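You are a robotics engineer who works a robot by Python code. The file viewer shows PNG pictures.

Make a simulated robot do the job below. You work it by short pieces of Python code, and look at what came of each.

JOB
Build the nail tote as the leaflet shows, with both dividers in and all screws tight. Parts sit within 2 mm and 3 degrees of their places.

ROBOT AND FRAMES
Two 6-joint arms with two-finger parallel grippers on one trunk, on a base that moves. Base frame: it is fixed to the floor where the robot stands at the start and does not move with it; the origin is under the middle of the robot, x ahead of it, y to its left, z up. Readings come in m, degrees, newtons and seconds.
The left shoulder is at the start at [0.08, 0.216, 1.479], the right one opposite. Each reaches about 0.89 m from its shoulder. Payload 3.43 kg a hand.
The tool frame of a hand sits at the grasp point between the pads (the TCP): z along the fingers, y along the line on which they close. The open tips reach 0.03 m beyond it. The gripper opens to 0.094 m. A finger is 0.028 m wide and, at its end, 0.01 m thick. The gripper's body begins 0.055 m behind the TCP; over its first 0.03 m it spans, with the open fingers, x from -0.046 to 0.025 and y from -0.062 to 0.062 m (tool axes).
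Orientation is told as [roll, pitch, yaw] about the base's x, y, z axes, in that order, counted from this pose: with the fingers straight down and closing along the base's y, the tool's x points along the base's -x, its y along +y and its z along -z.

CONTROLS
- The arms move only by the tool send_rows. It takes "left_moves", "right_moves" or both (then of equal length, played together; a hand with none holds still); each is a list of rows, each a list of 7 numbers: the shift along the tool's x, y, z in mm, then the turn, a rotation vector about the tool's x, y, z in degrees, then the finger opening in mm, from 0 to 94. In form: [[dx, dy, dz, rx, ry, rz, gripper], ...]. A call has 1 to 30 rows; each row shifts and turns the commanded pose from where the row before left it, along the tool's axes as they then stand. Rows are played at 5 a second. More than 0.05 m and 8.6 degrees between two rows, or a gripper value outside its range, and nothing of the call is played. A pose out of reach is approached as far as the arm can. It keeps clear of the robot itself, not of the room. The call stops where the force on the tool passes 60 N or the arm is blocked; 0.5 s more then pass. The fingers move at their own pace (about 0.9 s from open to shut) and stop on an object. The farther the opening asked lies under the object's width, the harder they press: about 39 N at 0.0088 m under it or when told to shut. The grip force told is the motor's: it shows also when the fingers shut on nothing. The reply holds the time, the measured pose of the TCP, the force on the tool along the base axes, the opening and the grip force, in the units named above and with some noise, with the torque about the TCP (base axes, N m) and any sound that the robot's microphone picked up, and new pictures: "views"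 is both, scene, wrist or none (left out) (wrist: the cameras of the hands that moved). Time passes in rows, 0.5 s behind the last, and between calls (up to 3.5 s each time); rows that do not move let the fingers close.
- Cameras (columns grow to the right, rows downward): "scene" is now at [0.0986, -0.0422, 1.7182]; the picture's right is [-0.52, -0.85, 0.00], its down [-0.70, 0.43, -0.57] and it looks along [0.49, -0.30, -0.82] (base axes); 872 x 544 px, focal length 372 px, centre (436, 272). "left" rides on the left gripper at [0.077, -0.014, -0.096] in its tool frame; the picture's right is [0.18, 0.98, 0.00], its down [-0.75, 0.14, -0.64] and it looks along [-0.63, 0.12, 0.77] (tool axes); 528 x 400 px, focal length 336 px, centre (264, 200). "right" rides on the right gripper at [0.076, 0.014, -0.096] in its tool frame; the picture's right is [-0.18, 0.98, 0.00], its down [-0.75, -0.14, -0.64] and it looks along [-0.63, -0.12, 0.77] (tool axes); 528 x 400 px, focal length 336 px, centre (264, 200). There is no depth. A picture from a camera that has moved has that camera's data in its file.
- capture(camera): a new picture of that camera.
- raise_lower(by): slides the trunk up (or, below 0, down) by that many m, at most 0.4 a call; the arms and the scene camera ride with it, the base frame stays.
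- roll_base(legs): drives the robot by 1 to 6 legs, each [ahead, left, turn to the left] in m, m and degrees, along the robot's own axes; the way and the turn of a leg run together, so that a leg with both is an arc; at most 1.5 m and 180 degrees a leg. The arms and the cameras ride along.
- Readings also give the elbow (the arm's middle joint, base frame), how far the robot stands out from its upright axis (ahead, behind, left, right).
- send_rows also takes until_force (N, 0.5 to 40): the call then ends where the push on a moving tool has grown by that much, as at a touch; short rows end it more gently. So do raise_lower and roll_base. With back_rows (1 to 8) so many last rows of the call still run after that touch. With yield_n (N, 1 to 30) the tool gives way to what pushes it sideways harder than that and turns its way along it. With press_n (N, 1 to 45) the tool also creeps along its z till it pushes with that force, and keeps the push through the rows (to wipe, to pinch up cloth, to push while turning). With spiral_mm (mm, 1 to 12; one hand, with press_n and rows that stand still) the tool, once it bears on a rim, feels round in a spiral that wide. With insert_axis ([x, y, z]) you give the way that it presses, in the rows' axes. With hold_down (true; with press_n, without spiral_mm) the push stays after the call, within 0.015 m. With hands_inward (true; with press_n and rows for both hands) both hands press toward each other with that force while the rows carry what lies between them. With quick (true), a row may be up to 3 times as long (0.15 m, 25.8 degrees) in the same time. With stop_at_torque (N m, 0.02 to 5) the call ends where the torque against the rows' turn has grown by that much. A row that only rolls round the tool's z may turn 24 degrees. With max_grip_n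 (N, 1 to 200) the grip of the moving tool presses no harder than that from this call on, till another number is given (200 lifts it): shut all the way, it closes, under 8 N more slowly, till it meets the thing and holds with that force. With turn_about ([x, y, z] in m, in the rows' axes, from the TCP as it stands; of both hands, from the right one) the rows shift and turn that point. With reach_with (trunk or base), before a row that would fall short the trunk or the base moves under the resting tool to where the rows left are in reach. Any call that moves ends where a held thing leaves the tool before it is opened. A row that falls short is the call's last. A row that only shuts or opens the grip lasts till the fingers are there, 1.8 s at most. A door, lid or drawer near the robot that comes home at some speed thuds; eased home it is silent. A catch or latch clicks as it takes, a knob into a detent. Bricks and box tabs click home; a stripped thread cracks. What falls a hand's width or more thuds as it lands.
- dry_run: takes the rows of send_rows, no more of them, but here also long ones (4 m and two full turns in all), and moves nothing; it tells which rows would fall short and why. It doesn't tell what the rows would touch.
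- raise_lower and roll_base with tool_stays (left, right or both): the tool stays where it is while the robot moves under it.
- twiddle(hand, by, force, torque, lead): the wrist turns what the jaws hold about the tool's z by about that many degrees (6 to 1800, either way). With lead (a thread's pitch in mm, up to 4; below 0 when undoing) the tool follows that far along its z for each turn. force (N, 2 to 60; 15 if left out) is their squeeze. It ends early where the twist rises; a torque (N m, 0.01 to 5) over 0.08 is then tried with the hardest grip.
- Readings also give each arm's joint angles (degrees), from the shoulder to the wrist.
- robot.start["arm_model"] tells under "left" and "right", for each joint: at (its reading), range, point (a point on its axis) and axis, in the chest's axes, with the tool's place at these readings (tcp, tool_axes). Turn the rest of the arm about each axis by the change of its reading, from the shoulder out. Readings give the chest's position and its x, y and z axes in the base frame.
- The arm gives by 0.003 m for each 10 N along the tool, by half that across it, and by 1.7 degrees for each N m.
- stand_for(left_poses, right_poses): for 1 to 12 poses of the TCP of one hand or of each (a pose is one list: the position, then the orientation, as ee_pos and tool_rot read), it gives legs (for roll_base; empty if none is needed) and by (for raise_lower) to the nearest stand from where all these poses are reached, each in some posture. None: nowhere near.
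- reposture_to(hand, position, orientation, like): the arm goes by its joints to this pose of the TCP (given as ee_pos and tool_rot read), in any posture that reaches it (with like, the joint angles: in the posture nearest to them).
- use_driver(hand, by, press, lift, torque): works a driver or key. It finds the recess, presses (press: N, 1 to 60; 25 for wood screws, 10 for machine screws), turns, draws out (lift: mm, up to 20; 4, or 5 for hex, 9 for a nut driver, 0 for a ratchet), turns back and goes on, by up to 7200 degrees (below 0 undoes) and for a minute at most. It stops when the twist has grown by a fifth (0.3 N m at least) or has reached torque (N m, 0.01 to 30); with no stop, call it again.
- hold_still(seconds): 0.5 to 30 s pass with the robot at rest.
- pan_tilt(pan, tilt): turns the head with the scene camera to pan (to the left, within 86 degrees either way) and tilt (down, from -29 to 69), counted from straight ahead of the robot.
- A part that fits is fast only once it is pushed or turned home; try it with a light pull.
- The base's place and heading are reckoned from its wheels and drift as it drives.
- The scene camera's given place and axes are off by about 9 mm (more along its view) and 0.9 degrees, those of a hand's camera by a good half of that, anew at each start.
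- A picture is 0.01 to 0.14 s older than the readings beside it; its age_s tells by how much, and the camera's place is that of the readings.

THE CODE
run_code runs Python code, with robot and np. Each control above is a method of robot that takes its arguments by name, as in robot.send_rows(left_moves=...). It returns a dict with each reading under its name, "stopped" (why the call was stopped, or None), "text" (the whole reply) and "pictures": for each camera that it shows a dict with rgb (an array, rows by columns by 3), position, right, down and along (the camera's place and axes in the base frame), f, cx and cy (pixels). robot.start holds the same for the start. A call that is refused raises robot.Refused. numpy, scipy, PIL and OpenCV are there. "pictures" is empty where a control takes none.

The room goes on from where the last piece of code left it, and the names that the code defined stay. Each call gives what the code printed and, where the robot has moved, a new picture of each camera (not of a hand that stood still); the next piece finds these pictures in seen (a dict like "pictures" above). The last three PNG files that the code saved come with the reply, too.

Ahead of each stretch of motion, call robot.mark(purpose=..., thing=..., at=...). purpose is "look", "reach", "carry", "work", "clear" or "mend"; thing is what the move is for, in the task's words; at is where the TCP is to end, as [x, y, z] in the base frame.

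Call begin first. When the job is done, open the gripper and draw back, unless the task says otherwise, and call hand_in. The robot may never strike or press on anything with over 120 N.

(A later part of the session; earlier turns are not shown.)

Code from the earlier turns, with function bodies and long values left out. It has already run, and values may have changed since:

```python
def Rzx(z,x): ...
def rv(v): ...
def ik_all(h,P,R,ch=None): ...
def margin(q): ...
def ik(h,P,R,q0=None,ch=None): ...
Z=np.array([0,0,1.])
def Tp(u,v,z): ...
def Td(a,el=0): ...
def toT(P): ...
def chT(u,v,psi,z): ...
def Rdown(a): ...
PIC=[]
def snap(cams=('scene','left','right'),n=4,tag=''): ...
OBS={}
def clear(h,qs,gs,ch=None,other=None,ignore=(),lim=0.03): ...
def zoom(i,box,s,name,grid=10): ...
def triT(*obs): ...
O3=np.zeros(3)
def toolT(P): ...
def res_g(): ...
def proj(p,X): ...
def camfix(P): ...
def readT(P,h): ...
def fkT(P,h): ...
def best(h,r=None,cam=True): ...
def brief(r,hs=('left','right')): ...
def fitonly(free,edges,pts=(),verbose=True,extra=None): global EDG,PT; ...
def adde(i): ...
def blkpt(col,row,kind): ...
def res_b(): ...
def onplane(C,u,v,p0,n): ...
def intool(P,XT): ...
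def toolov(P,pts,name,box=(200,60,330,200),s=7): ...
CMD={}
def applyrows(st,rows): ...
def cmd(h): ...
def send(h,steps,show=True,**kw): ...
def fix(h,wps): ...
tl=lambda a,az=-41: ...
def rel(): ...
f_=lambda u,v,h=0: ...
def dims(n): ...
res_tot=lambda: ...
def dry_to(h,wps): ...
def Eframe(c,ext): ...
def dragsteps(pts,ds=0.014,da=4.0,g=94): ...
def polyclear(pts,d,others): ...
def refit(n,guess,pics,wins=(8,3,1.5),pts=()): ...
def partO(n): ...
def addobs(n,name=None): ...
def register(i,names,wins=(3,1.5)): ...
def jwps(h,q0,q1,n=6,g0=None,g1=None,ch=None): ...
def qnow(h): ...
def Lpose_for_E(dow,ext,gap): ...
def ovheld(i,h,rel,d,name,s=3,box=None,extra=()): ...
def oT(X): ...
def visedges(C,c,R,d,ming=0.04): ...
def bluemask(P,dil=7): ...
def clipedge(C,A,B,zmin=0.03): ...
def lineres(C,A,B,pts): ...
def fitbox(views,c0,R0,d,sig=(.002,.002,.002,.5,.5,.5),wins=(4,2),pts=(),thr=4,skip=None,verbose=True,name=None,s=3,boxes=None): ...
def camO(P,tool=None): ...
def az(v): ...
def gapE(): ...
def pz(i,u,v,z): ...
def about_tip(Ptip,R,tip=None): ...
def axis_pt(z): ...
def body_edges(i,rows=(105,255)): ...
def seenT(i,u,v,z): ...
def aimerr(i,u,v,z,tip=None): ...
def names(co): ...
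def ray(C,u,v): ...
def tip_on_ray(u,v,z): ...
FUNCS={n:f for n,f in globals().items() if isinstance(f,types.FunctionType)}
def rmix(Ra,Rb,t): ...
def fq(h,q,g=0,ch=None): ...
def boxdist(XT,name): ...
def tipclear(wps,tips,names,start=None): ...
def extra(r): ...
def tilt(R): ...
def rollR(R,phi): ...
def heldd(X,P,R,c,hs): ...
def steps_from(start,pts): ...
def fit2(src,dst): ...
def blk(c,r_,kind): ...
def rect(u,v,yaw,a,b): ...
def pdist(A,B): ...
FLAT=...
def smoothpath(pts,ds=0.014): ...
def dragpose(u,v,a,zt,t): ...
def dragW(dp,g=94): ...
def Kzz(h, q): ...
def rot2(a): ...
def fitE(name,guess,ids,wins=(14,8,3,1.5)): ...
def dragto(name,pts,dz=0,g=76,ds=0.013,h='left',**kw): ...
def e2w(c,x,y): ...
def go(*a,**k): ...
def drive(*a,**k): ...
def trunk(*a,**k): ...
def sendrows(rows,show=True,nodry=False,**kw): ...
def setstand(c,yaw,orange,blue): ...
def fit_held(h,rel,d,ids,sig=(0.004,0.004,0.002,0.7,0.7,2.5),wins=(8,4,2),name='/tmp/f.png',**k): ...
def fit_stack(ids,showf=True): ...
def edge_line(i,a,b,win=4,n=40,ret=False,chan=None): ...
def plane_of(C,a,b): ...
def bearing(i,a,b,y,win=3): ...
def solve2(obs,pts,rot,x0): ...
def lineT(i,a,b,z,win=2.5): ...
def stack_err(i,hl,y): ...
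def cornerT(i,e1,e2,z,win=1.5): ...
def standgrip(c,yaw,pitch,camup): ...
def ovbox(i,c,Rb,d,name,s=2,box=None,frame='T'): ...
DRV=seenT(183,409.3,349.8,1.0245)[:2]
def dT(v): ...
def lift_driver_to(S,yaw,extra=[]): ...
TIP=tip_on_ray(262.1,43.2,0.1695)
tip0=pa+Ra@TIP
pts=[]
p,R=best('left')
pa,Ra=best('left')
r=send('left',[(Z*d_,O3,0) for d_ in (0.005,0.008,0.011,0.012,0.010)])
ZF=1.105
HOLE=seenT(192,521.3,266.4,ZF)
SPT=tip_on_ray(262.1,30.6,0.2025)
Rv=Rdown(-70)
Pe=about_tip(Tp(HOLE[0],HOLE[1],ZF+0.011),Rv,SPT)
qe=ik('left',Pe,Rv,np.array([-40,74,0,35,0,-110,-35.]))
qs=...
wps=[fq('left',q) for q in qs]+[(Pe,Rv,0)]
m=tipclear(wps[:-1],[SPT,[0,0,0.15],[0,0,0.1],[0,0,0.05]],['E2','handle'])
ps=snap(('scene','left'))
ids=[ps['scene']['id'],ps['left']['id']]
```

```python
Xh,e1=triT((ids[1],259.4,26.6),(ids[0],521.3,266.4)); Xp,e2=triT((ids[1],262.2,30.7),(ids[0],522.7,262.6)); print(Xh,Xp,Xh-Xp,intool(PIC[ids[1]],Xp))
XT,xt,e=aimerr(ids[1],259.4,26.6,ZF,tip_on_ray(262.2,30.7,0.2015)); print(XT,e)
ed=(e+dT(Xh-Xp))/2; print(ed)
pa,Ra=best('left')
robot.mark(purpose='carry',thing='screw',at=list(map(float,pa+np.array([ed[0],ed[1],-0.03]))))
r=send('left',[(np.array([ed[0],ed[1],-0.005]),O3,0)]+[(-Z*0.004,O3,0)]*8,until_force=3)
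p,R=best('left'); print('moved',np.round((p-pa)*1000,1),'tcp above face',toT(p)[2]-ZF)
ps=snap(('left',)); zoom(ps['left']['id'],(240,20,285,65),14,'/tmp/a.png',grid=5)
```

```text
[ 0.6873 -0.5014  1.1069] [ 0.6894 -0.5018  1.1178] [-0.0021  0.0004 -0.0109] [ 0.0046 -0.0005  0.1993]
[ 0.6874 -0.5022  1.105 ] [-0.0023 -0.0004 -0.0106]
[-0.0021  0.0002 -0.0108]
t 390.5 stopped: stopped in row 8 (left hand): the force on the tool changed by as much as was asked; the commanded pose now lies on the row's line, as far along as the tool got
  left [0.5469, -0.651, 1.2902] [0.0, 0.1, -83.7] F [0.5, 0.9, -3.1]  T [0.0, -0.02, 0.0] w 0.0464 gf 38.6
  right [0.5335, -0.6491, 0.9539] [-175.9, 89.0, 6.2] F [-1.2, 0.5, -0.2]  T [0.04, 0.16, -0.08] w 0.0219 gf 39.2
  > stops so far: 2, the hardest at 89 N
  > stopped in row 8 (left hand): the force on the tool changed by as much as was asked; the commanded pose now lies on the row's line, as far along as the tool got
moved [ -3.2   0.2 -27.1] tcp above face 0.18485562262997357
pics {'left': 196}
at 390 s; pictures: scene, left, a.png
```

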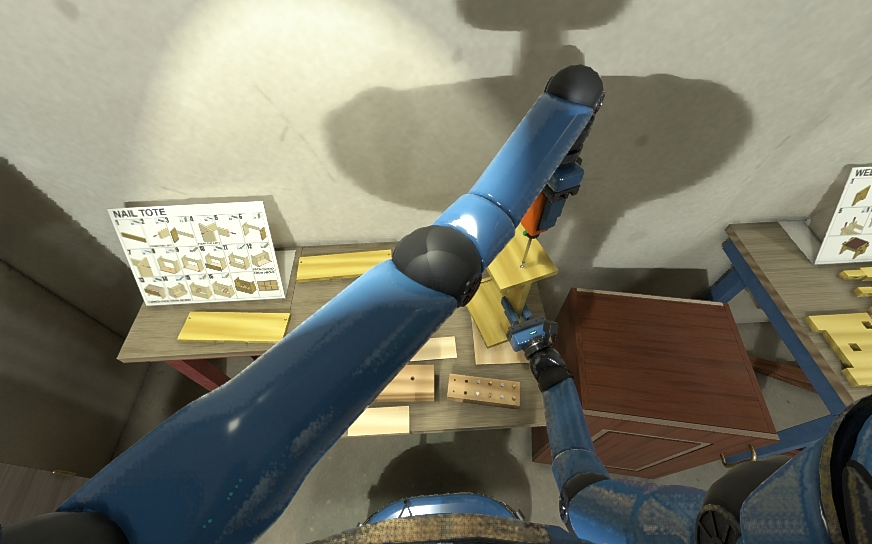

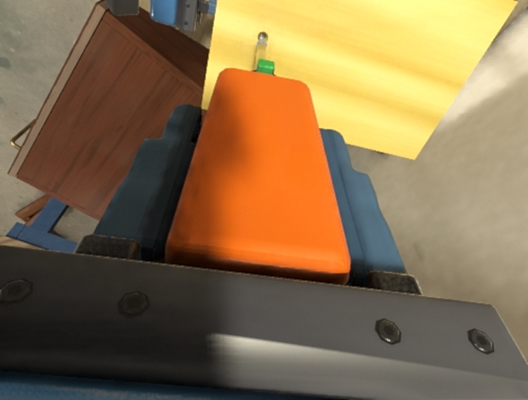

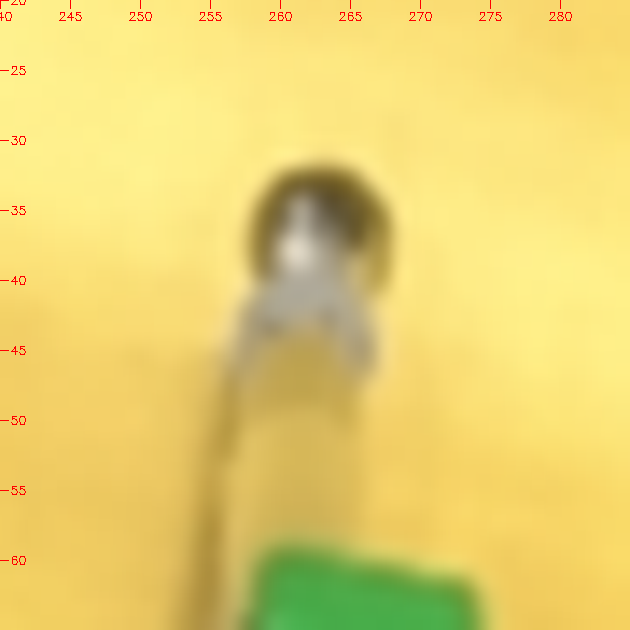

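```python
def drive_screw(zf,h='left',first=18,pn=33,nmax=16):
    for k in range(nmax):
        r=send(h,[(O3,O3,0)]*(first if k==0 else 4),press_n=pn,show=False)
        print(r['t'],'above',round((toT(r[h+'_ee_pos'])[2]-zf)*1000,1),r[h+'_force'],r[h+'_wrist_torque'],r.get('heard'),r['stopped'])
        if r.get('heard') or r['stopped'] or abs(r[h+'_wrist_torque'][2])>1.05: return r
        if k>1 and abs(r[h+'_wrist_torque'][2])<0.08: return r
    return r
robot.mark(purpose='work',thing='screw',at=list(map(float,best('left')[0]-Z*0.018)))
r=drive_screw(ZF)
ps=snap(('scene','left')); zoom(ps['left']['id'],(240,20,285,65),14,'/tmp/a.png',grid=5)
```

```text
394.6 above 172.4 [-1.2, 1.8, 24.2] [0.38, 0.08, 0.44] None None
395.9 above 167.6 [-1.5, 1.8, 26.7] [0.4, 0.11, 0.5] None None
397.0 above 167.1 [-1.0, 2.0, 29.9] [0.38, 0.15, 0.71] click None
pics {'scene': 197, 'left': 198}
at 397 s; pictures: scene, left, a.png
```

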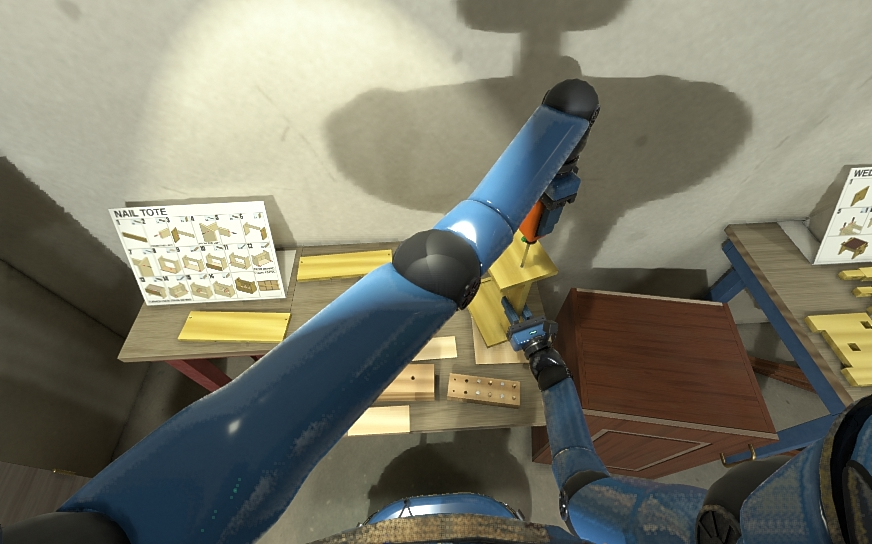

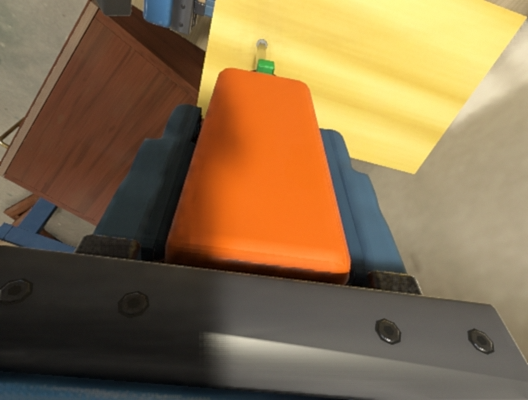

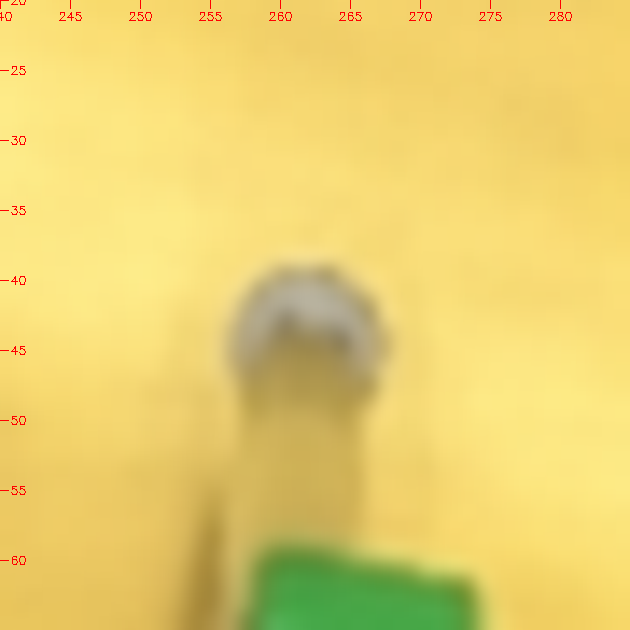

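```python
pa,Ra=best('left')
robot.mark(purpose='clear',thing='screw',at=list(map(float,pa+Z*0.025)))
r=send('left',[(Z*0.012,O3,0),(Z*0.012,O3,0),(Z*0.010,O3,0),(Z*0.010,O3,0)])
CMD.clear()
ps=snap(('left',)); zoom(ps['left']['id'],(240,15,285,65),12,'/tmp/b.png',grid=5)
HST=np.array([0.5392,-0.2393,0.869]); Rd=Rdown(-5); Rh=tl(5,-25)@Rd
TIP=tip_on_ray(261.6,43.2,0.1695)
Ph=about_tip(Tp(HST[0],HST[1],HST[2]+0.011),Rh)
qs=[[-36,76,0,35,0,-110,-28],[-28,72,0,44,0,-111,-23],[-24,60,0,60,0,-111,-13],[-24,42,0,79,0,-111,-1],[-25,24,0,96,0,-111,11]]
wl=[fq('left',q) for q in qs]+[(Ph,Rh,0)]
m=tipclear(wl,[TIP,[0,0,0.1],[0,0,0.05]],['E2','handle']); print(m); assert m[0]>0.015
robot.mark(purpose='carry',thing='electric screwdriver',at=list(map(float,Ph-Z*0.07)))
go(left=wl,speed=0.85,tail=1)
ps=snap(('scene','left')); ids=[ps['scene']['id'],ps['left']['id']]
zoom(ids[1],(235,15,290,75),12,'/tmp/a.png',grid=5)
```

```text
t 398.3 stopped: None
  left [0.5485, -0.6526, 1.2973] [-0.1, 0.1, -83.6] F [-0.4, 0.0, -3.3]  T [-0.02, -0.02, 0.03] w 0.0464 gf 38.8
  right [0.5337, -0.6475, 0.9544] [-176.8, 88.9, 5.2] F [-0.8, 0.2, 0.0]  T [-0.08, -0.04, 0.03] w 0.0219 gf 39.2
  > stops so far: 2, the hardest at 89 N
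pics {'left': 199}
(np.float64(0.022538849145628266), 'E2', array([ 0.687, -0.502,  1.128]))
left rows 16 min margin 3.0 max step 8.3 end [ -26.    5.    0.  111.   -0. -111.   21.]
t 402.0 stopped: None
  left [0.4587, -0.3478, 1.048] [-1.8, -4.6, -18.9] F [-0.3, -0.1, -2.9]  T [0.02, 0.0, 0.01] w 0.0464 gf 38.9
  right [0.5335, -0.6474, 0.9543] [-177.3, 88.9, 4.9] F [-1.7, 0.6, 0.1]  T [-0.05, -0.05, 0.03] w 0.0219 gf 38.4
  > stops so far: 2, the hardest at 89 N
   left T [ 0.5308 -0.2324  1.0483] err mm [ 1.1  0.7 -0.8] deg 0.36
pics {'scene': 200, 'left': 201}
at 402 s; pictures: scene, left, b.png, a.png
```

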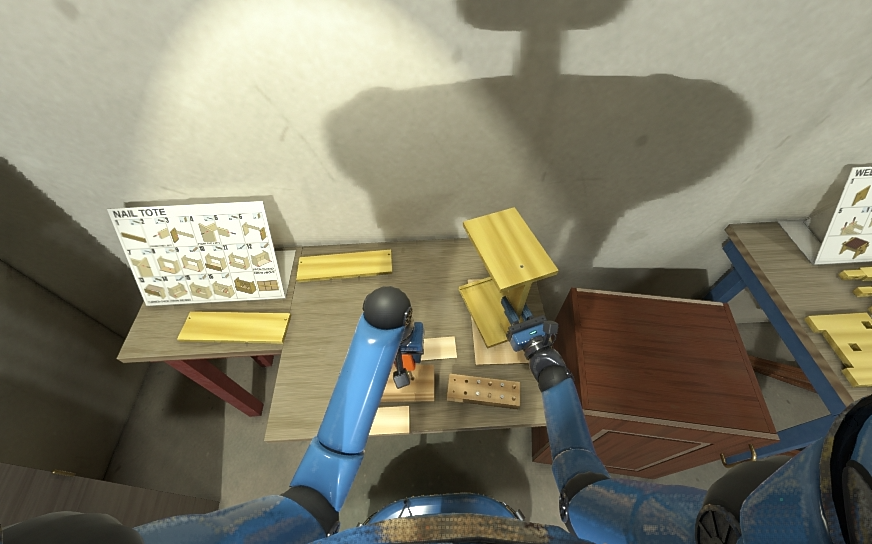

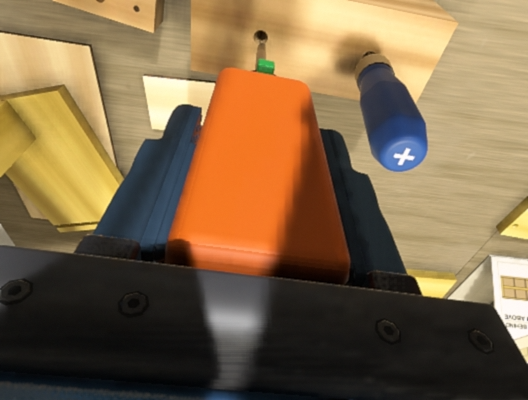

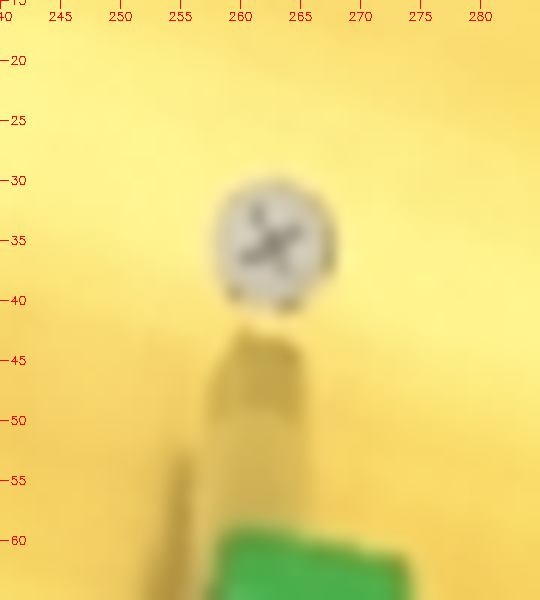

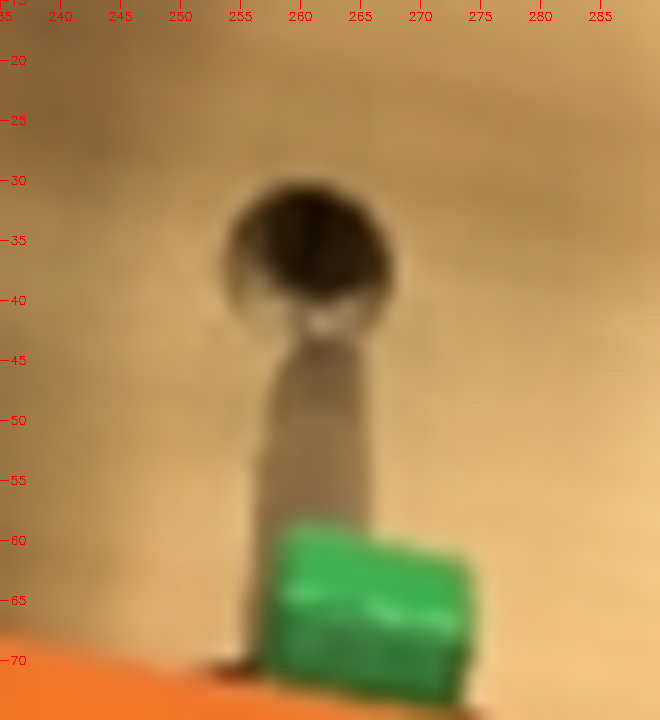

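```python
def stow_driver(i,u,v,topt=np.array([0.001,0.0,-0.05])):
    XT,xt,e=aimerr(i,u,v,0.869); print(XT,e)
    ax=TIP-topt; ax/=np.linalg.norm(ax); w=np.cross(ax,[0,0,1.0]); Rup=Rdown(-5)@rv(np.degrees(w))   # driver's own axis upright
    pm,Rm=best('left'); pc,Rc=cmd('left')
    tipc=pc+Rc@TIP+np.array([e[0],e[1],0]); zt=toT(pm+Rm@TIP)[2]
    pts=[]
    for z,a in ((0.872,0.15),(0.862,0.45),(0.85,0.8),(0.835,1),(0.82,1),(0.81,1),(0.802,1)):
        R_=rmix(Rc,Rup,a); pts.append((about_tip(tipc+Z*(z-zt),R_),R_,0))
    robot.mark(purpose='carry',thing='electric screwdriver',at=list(map(float,pts[-1][0])))
    r=send('left',steps_from((pc,Rc),pts),until_force=4)
    p,R=best('left'); t=toT(p+R@TIP); print('tip',t)
    return t
t=stow_driver(ids[1],260.7,37.2)
assert t[2]<0.811
r=send('left',[(O3,O3,64)])
DRV=toT(best('left')[0])[:2]; OBS['orange']=([DRV[0],DRV[1],0.95],[0.022,0.022,0.076],-5)
ps=snap(('scene','left','right'))
```

```text
[ 0.5405 -0.2403  0.869 ] [-0.0005 -0.0011 -0.0104]
t 403.7 stopped: stopped in row 3 (left hand): the force on the tool changed by as much as was asked; the commanded pose now lies on the row's line, as far along as the tool got
  left [0.4625, -0.3532, 1.0291] [-0.8, -2.7, -18.8] F [-0.2, 0.0, -3.1]  T [0.0, -0.01, -0.02] w 0.0464 gf 38.6
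  right [0.5337, -0.6472, 0.9544] [-177.4, 88.9, 4.7] F [0.4, 0.5, 0.6]  T [-0.06, -0.18, -0.02] w 0.0219 gf 38.9
  > stops so far: 2, the hardest at 89 N
  > stopped in row 3 (left hand): the force on the tool changed by as much as was asked; the commanded pose now lies on the row's line, as far along as the tool got
tip [ 0.5386 -0.2394  0.8592]
Traceback (most recent call last):
  File "code201", line 14, in <module>
    assert t[2]<0.811
           ^^^^^^^^^^
AssertionError
at 404 s; pictures: scene, left
```

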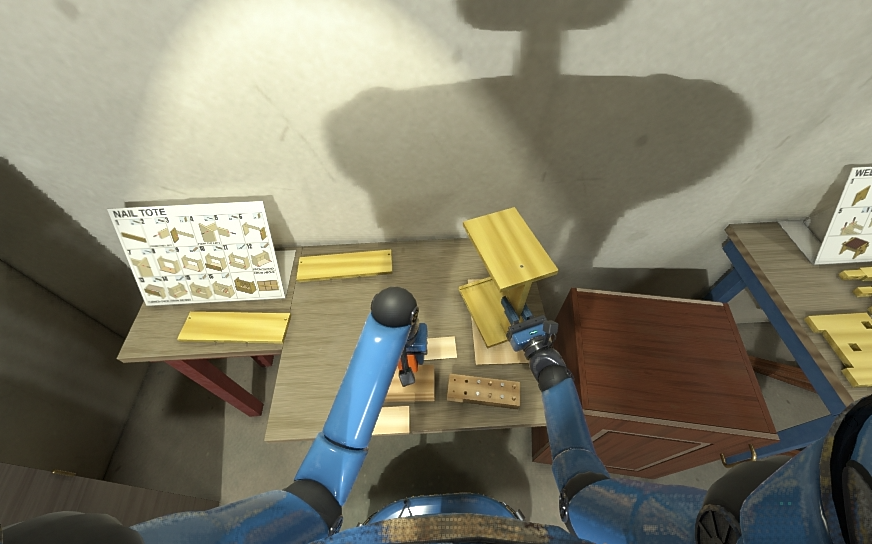

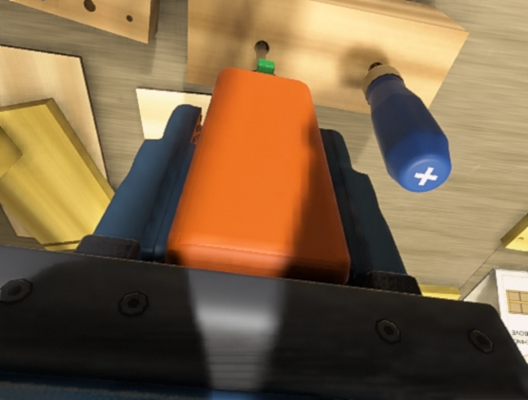

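```python
CMD.clear(); pc,Rc=cmd('left')
ax=TIP-np.array([0.001,0,-0.05]); ax/=np.linalg.norm(ax); Rup=Rdown(-5)@rv(np.degrees(np.cross(ax,[0,0,1.0])))
pts=[]
for z,a in ((0.856,0.3),(0.848,0.7),(0.835,1),(0.82,1),(0.81,1),(0.802,1)):
    R_=rmix(Rc,Rup,a); pts.append((about_tip(Tp(0.5405,-0.2402,z),R_),R_,0))
r=send('left',steps_from((pc,Rc),pts),until_force=5)
p,R=best('left'); t=toT(p+R@TIP); print('tip',t)
assert t[2]<0.811
r=send('left',[(O3,O3,64)])
DRV=toT(best('left')[0])[:2]; OBS['orange']=([DRV[0],DRV[1],0.95],[0.022,0.022,0.076],-5)
ps=snap(('scene','left','right'))
```

```text
t 407.1 stopped: stopped in row 6 (left hand): the force on the tool changed by as much as was asked; the commanded pose now lies on the row's line, as far along as the tool got
  left [0.4701, -0.3595, 0.9753] [0.4, -0.4, -18.7] F [-1.6, 1.3, -1.8]  T [0.22, 0.15, 0.02] w 0.0464 gf 38.4
  right [0.5333, -0.6471, 0.9543] [-177.6, 88.9, 4.4] F [0.3, -0.6, 0.0]  T [-0.01, 0.0, 0.0] w 0.0219 gf 38.5
  > stops so far: 2, the hardest at 89 N
  > stopped in row 6 (left hand): the force on the tool changed by as much as was asked; the commanded pose now lies on the row's line, as far along as the tool got
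tip [ 0.5409 -0.2397  0.8055]
t 408.2 stopped: None
  left [0.4704, -0.3599, 0.9752] [-0.1, -0.7, -18.7] F [0.2, -0.3, -0.4] [-0.55, 1.21, 0.17] T [-0.02, 0.0, 0.01] w 0.0642 gf 0.1
  right [0.5333, -0.6473, 0.9543] [-177.6, 88.8, 4.7] F [-0.8, 0.1, 0.2] [-0.23, 0.01, -0.23] T [-0.01, -0.06, 0.05] w 0.0219 gf 38.6
  > stops so far: 2, the hardest at 89 N
pics {'scene': 202, 'left': 203, 'right': 204}
at 408 s; pictures: scene, left
```

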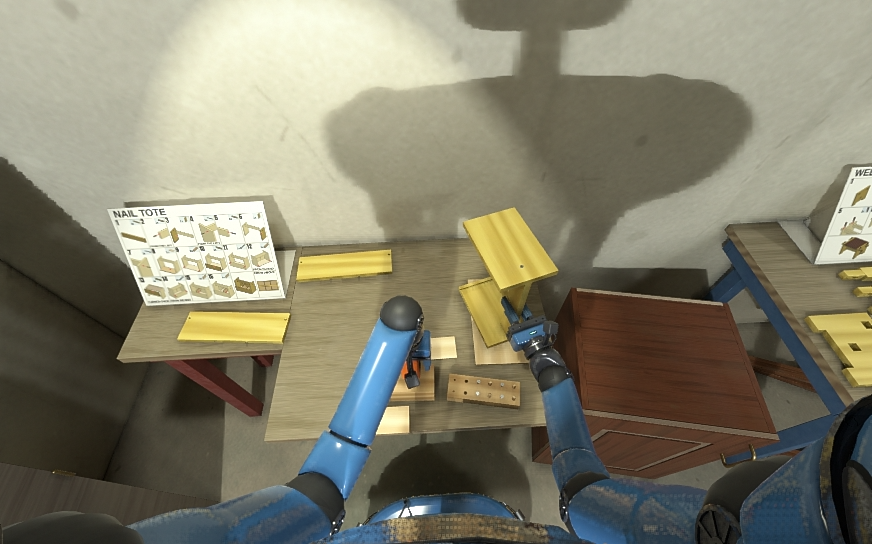

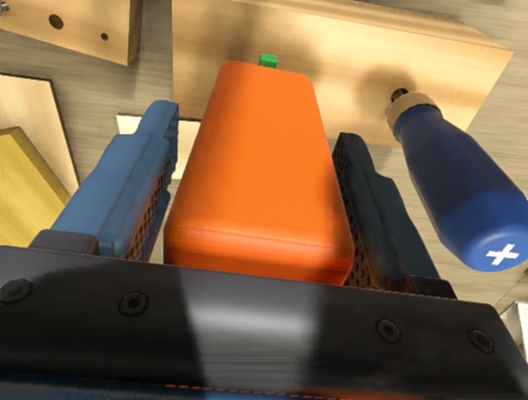

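```python
def lying(u,v,al,z0=0.8042,tilt_=0):
    """frame axes in table coordinates: X along the length (left), Y across (up), Zf the tote's own up; returns origin (bottom middle) and axes"""
    a=np.array([np.cos(np.radians(al)),np.sin(np.radians(al)),0]); l=np.array([-a[1],a[0],0]); up=np.array([0,0,1.0])
    RF=np.column_stack([l,-up,-a]);  # right-handed: l x (-up) = -a
    return np.array([u,v,z0+0.07])+a*0.187,RF
UT,VT,AL=0.668,-0.050,-15.0
oF,RF=lying(UT,VT,AL); print(np.linalg.det(RF))
def Fp(X,h,s,o=None,R_=None):
    o=oF if o is None else o; R_=RF if R_ is None else R_
    return o+R_@np.array([X,-h,s])
SH_R=Fp(-0.1425,-0.07,0.100); SH_L=Fp(0.139,-0.07,0.100); print('shims',SH_R,SH_L)
for nm,Q in dict(FLAT,stand=rect(0.5435,-0.197,-4.4,0.071,0.19)).items():
    if nm in('S1','S2','stand'):
        print(nm,[round(float(pdist(rect(*c[:2],AL,a,b),Q)),3) for c,a,b in ((SH_R,.15,.064),(SH_L,.15,.064),(Fp(0.1425,0,0.105),.21,.015),(Fp(-0.1425,0,0.105),.21,.015))])
OB0=dict(OBS)
def only(*names):
    return tuple(n for n in OBS if n not in names)
def tr(h,XT,R_,base,zc,g=40,tag='',q0=None,psi=-0.3):
    ch=chT(base[0],base[1],psi,zc); P_=Tp(*XT); sols=ik_all(h,P_,R_,ch)
    sols=[s if isinstance(s,np.ndarray) else s[0] for s in sols]
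    sols=[s for s in sols if margin(s)>-15]
    if not sols: print(tag,'no ik'); return None
    q=min(sols,key=lambda s:(np.abs(s-q0).sum() if q0 is not None else abs(s[4])+ (1000 if margin(s)<0 else 0)))
    print(tag,np.round(q[[0,1,3,4,5,6]]),'m',round(margin(q)),clear(h,[q],[g],ch,ignore=('handle','E1','E2'),lim=0.035)); return q
print('-- shims')
b=(0.195,-0.216)
tr('left',(0.6464,-0.27,0.8305),Rdown(-91.2),b,1.503,78,'D2'); tr('left',(*Fp(-0.1425,0,0.115)[:2],0.8305),Rdown(-15),b,1.503,78,'shim R')
tr('left',(0.463,-0.148,0.834),Rdown(-1),b,1.503,94,'D1'); tr('left',(*Fp(0.139,0,0.11)[:2],0.834),Rdown(75),b,1.503,94,'shim L')
pR,RR=best('right'); tr('right',toT(pR),RR,b,1.503,22,'R stays',qnow('right'))
print('-- lay down')
RG1=Rzx(Td(AL),Td(AL+90))
for b,zc in (((0.15,-0.02),1.42),((0.15,0.02),1.45),((0.12,0.02),1.42),((0.18,0.05),1.48)):
    tr('right',(UT,VT,0.8742),RG1,b,zc,22,str((b,zc)),qnow('right'))
```

```text
0.9999999999999999
shims [ 0.7152 -0.2102  0.8042] [0.788  0.0617 0.8042]
S1 [0.291, 0.012, 0.029, 0.314]
S2 [0.12, 0.039, 0.021, 0.111]
stand [0.057, 0.197, 0.213, 0.027]
-- shims
D2 [-36.  23.  46.   0. -69. -55.] m 44 {'table': (0.0, 'finger', 0), 'dblock': (0.011, 'fingerb', 0), 'orange': (-0.002, 'fore', 0)}
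shim R [-26.  27.  40.   0. -67.  11.] m 38 {'table': (0.0, 'finger', 0), 'orange': (0.031, 'cam', 0)}
D1 [-38. -16.  93.   0. -77.  37.] m 38 {'table': (0.004, 'finger', 0), 'dblock': (0.02, 'body', 0), 'blue': (0.018, 'body', 0), 'orange': (0.023, 'body', 0)}
shim L no ik
R stays [ 32.  -8.  69. 115. -56.  52.] m 49 {}
-- lay down
((0.15, -0.02), 1.42) [-45.   7.  52.  74.  64.  34.] m 50 {'table': (0.011, 'body', 0), 'dblock': (0.027, 'body', 0)}
((0.15, 0.02), 1.45) [-40.   7.  46.  67.  62.  43.] m 44 {'table': (0.011, 'body', 0), 'dblock': (0.027, 'body', 0)}
((0.12, 0.02), 1.42) [-37.   7.  53.  68.  57.  37.] m 51 {'table': (0.011, 'body', 0), 'dblock': (0.027, 'body', 0)}
((0.18, 0.05), 1.48) [-39.   5.  40.  63.  65.  51.] m 38 {'table': (0.011, 'body', 0), 'dblock': (0.027, 'body', 0)}
at 408 s; pictures: none, as the robot has not moved
```

```python
import inspect
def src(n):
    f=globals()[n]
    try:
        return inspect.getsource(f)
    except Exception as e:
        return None
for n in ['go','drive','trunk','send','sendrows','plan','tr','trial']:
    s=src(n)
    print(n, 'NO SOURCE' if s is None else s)
import dis
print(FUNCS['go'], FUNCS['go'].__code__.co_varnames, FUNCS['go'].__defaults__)
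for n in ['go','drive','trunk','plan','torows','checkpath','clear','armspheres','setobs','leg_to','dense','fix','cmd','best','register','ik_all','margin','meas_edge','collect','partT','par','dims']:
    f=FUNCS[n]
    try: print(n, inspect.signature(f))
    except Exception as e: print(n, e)
print(OBS)
```

```text
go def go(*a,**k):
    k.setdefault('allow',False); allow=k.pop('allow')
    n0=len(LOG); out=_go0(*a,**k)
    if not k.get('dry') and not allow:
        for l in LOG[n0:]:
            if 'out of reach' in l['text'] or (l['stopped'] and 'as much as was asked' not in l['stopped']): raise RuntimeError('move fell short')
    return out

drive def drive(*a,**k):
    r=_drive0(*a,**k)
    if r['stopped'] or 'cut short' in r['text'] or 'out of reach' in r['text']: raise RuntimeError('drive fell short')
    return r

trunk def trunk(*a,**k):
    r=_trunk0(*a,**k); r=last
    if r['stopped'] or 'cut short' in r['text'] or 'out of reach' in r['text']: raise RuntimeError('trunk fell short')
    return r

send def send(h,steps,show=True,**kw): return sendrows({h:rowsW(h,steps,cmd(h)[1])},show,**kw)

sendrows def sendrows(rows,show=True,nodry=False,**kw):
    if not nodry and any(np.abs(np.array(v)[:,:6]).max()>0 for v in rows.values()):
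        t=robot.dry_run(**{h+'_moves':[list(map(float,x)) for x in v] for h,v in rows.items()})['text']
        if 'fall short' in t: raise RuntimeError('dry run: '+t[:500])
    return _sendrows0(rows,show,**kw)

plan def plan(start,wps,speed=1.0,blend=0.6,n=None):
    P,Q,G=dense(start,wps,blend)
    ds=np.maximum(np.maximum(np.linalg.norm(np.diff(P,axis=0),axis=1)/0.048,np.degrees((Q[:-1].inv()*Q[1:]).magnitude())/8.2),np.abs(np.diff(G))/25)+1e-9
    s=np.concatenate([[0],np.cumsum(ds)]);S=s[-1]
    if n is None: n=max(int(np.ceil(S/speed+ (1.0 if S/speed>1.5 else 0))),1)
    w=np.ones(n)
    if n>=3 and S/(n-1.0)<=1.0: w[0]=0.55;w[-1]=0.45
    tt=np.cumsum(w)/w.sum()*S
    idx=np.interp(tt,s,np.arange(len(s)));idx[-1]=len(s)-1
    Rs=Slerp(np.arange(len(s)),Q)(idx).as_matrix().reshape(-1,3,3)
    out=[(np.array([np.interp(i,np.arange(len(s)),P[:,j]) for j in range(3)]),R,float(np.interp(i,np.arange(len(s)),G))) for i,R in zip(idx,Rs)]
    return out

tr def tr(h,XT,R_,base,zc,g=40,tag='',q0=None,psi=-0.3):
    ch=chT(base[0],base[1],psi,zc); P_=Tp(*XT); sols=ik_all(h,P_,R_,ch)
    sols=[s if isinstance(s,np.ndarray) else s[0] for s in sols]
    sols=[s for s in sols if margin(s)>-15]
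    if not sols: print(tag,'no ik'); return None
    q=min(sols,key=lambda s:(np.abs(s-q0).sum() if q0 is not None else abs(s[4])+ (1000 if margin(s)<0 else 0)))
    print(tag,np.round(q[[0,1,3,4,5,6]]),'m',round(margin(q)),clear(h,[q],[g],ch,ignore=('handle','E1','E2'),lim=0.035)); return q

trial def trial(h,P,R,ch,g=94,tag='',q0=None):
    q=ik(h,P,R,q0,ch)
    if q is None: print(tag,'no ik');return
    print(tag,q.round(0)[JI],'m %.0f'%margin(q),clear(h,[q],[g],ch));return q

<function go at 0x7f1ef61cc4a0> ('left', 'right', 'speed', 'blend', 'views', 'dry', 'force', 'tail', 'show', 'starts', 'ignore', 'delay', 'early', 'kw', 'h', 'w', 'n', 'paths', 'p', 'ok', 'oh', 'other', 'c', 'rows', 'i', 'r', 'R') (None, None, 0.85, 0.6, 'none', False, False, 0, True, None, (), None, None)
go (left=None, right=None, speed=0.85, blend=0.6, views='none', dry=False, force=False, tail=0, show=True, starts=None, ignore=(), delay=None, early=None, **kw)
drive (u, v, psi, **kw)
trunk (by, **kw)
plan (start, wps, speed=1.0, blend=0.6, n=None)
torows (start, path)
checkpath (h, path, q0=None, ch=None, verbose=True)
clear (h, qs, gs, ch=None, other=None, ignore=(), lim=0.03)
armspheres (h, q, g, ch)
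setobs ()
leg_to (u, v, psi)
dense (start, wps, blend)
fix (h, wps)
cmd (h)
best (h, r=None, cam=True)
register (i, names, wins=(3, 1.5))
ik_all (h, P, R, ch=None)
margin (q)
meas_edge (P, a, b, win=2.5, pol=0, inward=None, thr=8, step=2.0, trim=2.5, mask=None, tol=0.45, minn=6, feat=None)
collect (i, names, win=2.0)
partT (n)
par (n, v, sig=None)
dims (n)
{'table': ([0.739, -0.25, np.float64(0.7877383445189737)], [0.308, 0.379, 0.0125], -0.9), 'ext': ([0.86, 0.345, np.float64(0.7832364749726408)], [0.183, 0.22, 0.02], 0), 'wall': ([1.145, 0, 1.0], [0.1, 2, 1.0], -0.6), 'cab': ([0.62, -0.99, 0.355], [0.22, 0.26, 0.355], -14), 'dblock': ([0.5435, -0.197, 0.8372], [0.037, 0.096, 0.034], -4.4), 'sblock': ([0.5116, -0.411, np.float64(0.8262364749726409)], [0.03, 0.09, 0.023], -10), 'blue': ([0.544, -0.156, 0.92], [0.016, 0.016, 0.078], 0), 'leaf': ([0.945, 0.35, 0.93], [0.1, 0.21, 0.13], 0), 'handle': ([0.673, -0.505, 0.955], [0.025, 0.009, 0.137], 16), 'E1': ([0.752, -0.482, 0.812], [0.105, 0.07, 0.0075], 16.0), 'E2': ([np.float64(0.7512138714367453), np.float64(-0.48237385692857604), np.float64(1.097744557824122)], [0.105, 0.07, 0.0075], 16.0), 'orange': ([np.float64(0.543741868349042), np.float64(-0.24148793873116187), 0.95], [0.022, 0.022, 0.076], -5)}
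at 408 s; pictures: none, as the robot has not moved
```

```python
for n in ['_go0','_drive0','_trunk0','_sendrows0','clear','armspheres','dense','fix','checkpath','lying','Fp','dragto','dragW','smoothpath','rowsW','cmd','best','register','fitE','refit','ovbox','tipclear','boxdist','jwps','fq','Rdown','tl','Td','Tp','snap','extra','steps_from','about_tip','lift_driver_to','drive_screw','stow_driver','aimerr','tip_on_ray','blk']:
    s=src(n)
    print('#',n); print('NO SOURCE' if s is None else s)
S=snap()
print({k:v['id'] for k,v in S.items()})
```

```text
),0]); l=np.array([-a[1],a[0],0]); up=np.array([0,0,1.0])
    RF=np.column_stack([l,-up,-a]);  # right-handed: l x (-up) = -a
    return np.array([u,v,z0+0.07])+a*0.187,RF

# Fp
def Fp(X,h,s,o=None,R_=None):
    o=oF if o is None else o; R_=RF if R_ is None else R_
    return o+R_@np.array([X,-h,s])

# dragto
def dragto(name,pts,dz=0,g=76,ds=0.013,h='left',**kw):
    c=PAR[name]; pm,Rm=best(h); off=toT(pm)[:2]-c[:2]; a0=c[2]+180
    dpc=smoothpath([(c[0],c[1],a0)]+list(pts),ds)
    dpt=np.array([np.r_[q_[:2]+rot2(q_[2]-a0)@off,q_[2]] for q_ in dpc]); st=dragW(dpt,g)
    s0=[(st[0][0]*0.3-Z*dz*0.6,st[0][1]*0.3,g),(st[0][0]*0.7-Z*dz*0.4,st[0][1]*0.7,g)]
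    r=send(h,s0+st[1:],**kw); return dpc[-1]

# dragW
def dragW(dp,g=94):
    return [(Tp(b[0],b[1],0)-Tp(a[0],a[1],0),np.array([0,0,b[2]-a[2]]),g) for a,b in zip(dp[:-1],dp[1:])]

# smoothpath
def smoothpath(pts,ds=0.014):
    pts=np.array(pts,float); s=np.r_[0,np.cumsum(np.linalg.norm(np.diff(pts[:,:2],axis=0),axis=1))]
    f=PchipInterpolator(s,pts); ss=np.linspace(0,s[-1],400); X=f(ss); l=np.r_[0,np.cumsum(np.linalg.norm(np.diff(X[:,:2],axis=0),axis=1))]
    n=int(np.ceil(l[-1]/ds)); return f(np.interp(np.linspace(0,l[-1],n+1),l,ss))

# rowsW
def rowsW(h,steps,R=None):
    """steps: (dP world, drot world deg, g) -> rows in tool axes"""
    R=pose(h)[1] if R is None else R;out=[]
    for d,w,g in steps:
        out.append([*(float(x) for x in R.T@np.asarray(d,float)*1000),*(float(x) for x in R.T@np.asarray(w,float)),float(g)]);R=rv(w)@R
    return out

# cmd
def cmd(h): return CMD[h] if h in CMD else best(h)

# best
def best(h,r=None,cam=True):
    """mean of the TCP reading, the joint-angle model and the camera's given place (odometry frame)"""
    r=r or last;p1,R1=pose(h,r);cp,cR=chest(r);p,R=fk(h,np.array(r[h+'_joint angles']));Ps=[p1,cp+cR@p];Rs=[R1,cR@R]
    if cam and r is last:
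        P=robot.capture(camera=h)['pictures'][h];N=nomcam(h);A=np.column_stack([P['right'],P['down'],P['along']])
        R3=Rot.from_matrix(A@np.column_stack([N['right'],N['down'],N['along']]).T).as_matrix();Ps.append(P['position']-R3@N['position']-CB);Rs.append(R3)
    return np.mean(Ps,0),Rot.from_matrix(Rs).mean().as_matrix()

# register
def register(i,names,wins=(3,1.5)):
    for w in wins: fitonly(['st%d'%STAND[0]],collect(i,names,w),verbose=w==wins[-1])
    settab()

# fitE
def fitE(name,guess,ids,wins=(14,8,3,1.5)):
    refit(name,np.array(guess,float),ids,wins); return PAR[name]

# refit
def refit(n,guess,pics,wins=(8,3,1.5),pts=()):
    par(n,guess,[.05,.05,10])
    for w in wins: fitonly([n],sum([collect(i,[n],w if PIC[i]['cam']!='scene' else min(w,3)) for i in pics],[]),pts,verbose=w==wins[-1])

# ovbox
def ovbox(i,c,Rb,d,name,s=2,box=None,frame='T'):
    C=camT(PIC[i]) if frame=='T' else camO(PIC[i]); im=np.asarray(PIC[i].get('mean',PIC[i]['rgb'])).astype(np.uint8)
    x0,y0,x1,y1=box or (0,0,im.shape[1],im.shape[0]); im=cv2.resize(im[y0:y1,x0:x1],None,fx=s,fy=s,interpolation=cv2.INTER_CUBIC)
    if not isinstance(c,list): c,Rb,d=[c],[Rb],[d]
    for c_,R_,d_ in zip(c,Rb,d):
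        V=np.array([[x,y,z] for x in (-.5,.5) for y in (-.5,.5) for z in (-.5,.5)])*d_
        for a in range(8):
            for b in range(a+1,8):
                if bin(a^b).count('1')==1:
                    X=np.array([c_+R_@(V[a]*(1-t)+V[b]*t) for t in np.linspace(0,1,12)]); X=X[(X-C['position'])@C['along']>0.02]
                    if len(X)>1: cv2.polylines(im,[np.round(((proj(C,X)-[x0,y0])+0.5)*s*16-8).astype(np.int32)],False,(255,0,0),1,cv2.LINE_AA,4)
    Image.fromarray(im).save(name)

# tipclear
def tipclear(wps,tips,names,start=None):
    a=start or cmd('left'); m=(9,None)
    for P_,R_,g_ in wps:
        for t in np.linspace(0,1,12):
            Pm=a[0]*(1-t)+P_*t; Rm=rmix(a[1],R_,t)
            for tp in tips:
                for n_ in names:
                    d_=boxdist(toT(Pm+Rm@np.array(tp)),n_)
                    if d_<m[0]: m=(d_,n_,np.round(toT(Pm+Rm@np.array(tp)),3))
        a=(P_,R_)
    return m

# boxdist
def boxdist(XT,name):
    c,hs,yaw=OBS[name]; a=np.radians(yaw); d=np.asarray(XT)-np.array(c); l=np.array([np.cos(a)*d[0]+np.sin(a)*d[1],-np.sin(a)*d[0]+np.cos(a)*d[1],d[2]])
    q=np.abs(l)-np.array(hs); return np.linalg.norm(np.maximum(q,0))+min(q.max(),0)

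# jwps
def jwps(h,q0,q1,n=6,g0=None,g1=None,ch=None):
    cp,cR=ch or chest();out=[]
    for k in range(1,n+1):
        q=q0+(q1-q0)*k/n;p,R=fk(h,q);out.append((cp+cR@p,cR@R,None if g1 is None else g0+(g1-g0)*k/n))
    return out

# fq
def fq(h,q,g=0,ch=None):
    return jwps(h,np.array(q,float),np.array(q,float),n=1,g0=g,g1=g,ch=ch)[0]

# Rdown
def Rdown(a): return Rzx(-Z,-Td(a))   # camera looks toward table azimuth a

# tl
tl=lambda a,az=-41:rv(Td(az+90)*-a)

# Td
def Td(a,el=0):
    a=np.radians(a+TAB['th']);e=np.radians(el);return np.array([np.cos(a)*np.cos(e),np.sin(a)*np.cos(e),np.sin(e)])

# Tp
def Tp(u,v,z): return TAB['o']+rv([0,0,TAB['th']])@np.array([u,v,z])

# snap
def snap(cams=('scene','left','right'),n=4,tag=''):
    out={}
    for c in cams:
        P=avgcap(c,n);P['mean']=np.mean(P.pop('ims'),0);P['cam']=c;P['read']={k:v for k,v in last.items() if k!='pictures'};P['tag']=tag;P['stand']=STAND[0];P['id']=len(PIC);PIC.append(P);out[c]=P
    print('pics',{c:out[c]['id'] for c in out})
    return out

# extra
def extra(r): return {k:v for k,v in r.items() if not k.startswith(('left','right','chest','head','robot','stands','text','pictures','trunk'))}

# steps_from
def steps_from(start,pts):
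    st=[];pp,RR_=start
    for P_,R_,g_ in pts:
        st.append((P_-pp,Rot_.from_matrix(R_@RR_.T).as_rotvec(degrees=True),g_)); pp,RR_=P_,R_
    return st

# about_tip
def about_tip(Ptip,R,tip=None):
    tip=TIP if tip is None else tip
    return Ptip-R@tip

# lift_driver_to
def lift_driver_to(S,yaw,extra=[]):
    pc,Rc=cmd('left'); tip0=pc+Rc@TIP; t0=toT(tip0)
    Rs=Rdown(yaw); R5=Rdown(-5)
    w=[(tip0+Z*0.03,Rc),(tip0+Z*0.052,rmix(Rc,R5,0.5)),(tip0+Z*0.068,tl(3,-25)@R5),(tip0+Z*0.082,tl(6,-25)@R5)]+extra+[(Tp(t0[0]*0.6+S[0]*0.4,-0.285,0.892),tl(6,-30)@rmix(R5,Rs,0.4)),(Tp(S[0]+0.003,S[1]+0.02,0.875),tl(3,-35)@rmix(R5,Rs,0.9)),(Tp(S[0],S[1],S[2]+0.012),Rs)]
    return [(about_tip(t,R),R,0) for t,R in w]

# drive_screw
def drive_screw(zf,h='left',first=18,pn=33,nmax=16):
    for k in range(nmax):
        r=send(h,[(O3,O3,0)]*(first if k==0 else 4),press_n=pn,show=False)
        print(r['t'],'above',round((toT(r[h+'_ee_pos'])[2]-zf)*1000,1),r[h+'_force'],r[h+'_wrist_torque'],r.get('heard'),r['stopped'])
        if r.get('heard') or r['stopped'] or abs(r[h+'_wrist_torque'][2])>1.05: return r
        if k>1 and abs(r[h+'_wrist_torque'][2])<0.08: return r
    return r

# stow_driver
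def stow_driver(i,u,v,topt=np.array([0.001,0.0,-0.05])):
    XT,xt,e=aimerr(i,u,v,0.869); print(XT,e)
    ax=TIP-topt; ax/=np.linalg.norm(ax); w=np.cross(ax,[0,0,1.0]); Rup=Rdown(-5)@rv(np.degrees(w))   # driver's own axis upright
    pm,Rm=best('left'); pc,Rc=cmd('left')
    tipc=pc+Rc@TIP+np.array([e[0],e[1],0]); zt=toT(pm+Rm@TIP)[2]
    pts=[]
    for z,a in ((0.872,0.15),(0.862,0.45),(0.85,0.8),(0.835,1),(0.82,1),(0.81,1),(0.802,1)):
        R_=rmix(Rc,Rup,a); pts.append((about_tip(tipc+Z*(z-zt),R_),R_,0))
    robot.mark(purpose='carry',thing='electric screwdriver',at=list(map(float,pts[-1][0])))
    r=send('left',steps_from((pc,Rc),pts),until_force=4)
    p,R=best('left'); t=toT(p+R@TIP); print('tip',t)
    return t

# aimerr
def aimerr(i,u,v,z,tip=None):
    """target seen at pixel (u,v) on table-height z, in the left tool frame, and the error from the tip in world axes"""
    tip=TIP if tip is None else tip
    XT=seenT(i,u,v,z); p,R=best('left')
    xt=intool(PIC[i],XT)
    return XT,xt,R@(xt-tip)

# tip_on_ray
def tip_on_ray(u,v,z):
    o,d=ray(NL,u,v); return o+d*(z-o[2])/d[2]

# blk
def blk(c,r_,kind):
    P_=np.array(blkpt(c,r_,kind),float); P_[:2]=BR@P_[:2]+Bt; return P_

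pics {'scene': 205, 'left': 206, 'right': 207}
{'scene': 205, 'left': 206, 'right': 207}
at 408 s; pictures: none, as the robot has not moved
```

```python
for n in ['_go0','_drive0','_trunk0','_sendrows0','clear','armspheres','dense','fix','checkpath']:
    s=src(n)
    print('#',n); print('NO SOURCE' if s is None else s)
zoom(205,(0,0,872,544),2,'/tmp/a.png',False)
```

```text
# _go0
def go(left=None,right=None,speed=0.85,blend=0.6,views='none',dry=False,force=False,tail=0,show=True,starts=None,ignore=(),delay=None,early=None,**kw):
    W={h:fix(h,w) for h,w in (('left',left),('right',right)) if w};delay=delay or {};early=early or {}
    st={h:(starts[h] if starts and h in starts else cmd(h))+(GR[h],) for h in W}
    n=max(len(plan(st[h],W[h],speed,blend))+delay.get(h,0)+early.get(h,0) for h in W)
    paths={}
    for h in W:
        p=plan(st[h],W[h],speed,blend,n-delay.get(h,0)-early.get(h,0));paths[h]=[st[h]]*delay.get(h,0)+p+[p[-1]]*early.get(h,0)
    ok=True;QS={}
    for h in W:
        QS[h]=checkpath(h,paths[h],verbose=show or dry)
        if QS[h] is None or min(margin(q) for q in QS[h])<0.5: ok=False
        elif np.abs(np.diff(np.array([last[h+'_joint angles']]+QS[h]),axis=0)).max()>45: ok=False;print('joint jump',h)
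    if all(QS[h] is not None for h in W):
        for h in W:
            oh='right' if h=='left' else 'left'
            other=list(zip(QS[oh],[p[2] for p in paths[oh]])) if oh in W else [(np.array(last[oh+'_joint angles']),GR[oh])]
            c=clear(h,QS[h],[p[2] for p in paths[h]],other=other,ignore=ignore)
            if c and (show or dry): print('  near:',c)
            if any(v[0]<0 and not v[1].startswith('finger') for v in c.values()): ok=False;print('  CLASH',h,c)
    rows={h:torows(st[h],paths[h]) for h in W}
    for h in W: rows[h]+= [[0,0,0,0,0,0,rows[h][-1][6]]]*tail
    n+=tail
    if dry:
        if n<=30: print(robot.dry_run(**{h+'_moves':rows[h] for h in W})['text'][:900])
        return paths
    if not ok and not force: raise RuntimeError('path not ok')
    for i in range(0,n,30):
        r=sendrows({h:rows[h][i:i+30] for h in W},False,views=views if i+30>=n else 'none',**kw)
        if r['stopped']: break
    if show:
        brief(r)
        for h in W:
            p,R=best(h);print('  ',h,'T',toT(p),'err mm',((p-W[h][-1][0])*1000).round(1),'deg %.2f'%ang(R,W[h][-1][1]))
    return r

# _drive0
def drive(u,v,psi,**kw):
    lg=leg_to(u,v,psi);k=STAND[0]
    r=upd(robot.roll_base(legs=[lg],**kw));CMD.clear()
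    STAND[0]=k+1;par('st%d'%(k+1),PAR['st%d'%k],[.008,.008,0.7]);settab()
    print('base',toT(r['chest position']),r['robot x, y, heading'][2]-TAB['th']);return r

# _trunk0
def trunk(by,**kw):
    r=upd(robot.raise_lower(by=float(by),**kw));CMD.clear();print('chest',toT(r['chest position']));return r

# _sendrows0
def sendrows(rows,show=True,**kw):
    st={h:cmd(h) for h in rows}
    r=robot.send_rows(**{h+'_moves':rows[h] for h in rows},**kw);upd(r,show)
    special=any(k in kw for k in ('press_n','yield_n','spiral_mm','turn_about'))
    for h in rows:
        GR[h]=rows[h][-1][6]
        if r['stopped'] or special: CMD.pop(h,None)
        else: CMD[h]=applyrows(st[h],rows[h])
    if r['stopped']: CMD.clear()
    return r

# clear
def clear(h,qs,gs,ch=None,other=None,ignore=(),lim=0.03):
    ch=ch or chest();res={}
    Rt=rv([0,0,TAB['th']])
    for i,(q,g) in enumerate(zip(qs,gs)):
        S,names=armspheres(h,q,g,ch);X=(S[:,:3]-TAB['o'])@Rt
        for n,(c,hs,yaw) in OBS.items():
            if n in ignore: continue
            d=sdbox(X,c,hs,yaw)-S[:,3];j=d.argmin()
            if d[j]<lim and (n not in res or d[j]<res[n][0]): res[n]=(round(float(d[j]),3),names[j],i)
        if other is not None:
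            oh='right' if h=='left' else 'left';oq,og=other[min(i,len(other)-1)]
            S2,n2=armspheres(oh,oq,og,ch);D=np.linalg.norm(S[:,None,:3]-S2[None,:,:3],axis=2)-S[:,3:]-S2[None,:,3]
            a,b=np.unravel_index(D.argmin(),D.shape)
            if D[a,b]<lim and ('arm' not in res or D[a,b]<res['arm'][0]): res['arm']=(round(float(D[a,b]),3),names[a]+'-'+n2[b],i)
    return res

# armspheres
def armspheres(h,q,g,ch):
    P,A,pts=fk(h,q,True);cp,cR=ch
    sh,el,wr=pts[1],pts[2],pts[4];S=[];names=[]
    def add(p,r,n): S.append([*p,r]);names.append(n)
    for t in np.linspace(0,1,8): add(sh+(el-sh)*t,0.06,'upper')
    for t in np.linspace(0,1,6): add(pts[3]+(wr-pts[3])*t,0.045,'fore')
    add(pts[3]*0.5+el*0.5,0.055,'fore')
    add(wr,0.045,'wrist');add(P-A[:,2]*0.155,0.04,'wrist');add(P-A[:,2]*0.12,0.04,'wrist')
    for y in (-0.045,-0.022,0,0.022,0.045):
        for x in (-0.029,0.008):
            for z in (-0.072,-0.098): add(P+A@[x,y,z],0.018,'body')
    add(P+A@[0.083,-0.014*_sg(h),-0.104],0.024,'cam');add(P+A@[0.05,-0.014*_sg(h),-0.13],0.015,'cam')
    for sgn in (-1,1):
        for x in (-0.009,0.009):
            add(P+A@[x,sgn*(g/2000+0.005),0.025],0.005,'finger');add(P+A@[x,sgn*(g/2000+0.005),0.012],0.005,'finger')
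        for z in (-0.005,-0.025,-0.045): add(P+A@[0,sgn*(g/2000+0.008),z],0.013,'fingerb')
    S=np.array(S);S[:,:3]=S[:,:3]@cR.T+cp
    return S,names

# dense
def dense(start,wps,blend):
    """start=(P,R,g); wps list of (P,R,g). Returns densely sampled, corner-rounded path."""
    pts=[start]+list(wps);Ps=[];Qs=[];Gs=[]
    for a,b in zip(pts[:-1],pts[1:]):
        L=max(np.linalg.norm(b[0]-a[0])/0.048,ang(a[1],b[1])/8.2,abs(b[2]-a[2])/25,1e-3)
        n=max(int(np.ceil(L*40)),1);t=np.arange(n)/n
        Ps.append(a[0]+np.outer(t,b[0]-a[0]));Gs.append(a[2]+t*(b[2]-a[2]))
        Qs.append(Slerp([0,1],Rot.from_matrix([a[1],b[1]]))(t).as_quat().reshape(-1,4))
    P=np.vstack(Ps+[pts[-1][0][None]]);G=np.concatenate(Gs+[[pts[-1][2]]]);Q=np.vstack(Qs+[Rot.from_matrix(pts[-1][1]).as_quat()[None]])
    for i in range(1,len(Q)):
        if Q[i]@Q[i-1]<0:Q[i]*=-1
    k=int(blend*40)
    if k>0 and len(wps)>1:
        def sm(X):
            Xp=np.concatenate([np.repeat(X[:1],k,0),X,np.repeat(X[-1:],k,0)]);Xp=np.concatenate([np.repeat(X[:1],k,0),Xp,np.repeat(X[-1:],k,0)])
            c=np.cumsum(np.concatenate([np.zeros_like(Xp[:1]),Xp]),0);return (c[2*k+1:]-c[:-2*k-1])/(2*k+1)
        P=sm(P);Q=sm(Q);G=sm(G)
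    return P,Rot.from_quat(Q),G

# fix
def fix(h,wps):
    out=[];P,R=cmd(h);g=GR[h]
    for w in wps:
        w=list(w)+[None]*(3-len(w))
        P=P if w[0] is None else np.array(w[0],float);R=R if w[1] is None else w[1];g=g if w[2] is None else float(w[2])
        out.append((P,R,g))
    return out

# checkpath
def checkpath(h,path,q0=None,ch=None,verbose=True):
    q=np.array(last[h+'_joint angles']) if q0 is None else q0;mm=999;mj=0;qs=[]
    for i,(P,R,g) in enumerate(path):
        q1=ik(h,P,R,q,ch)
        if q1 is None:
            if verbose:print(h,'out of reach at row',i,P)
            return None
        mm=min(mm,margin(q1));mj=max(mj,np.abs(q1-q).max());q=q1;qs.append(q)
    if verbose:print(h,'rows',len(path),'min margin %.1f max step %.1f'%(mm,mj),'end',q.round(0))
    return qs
at 408 s; pictures: a.png
```

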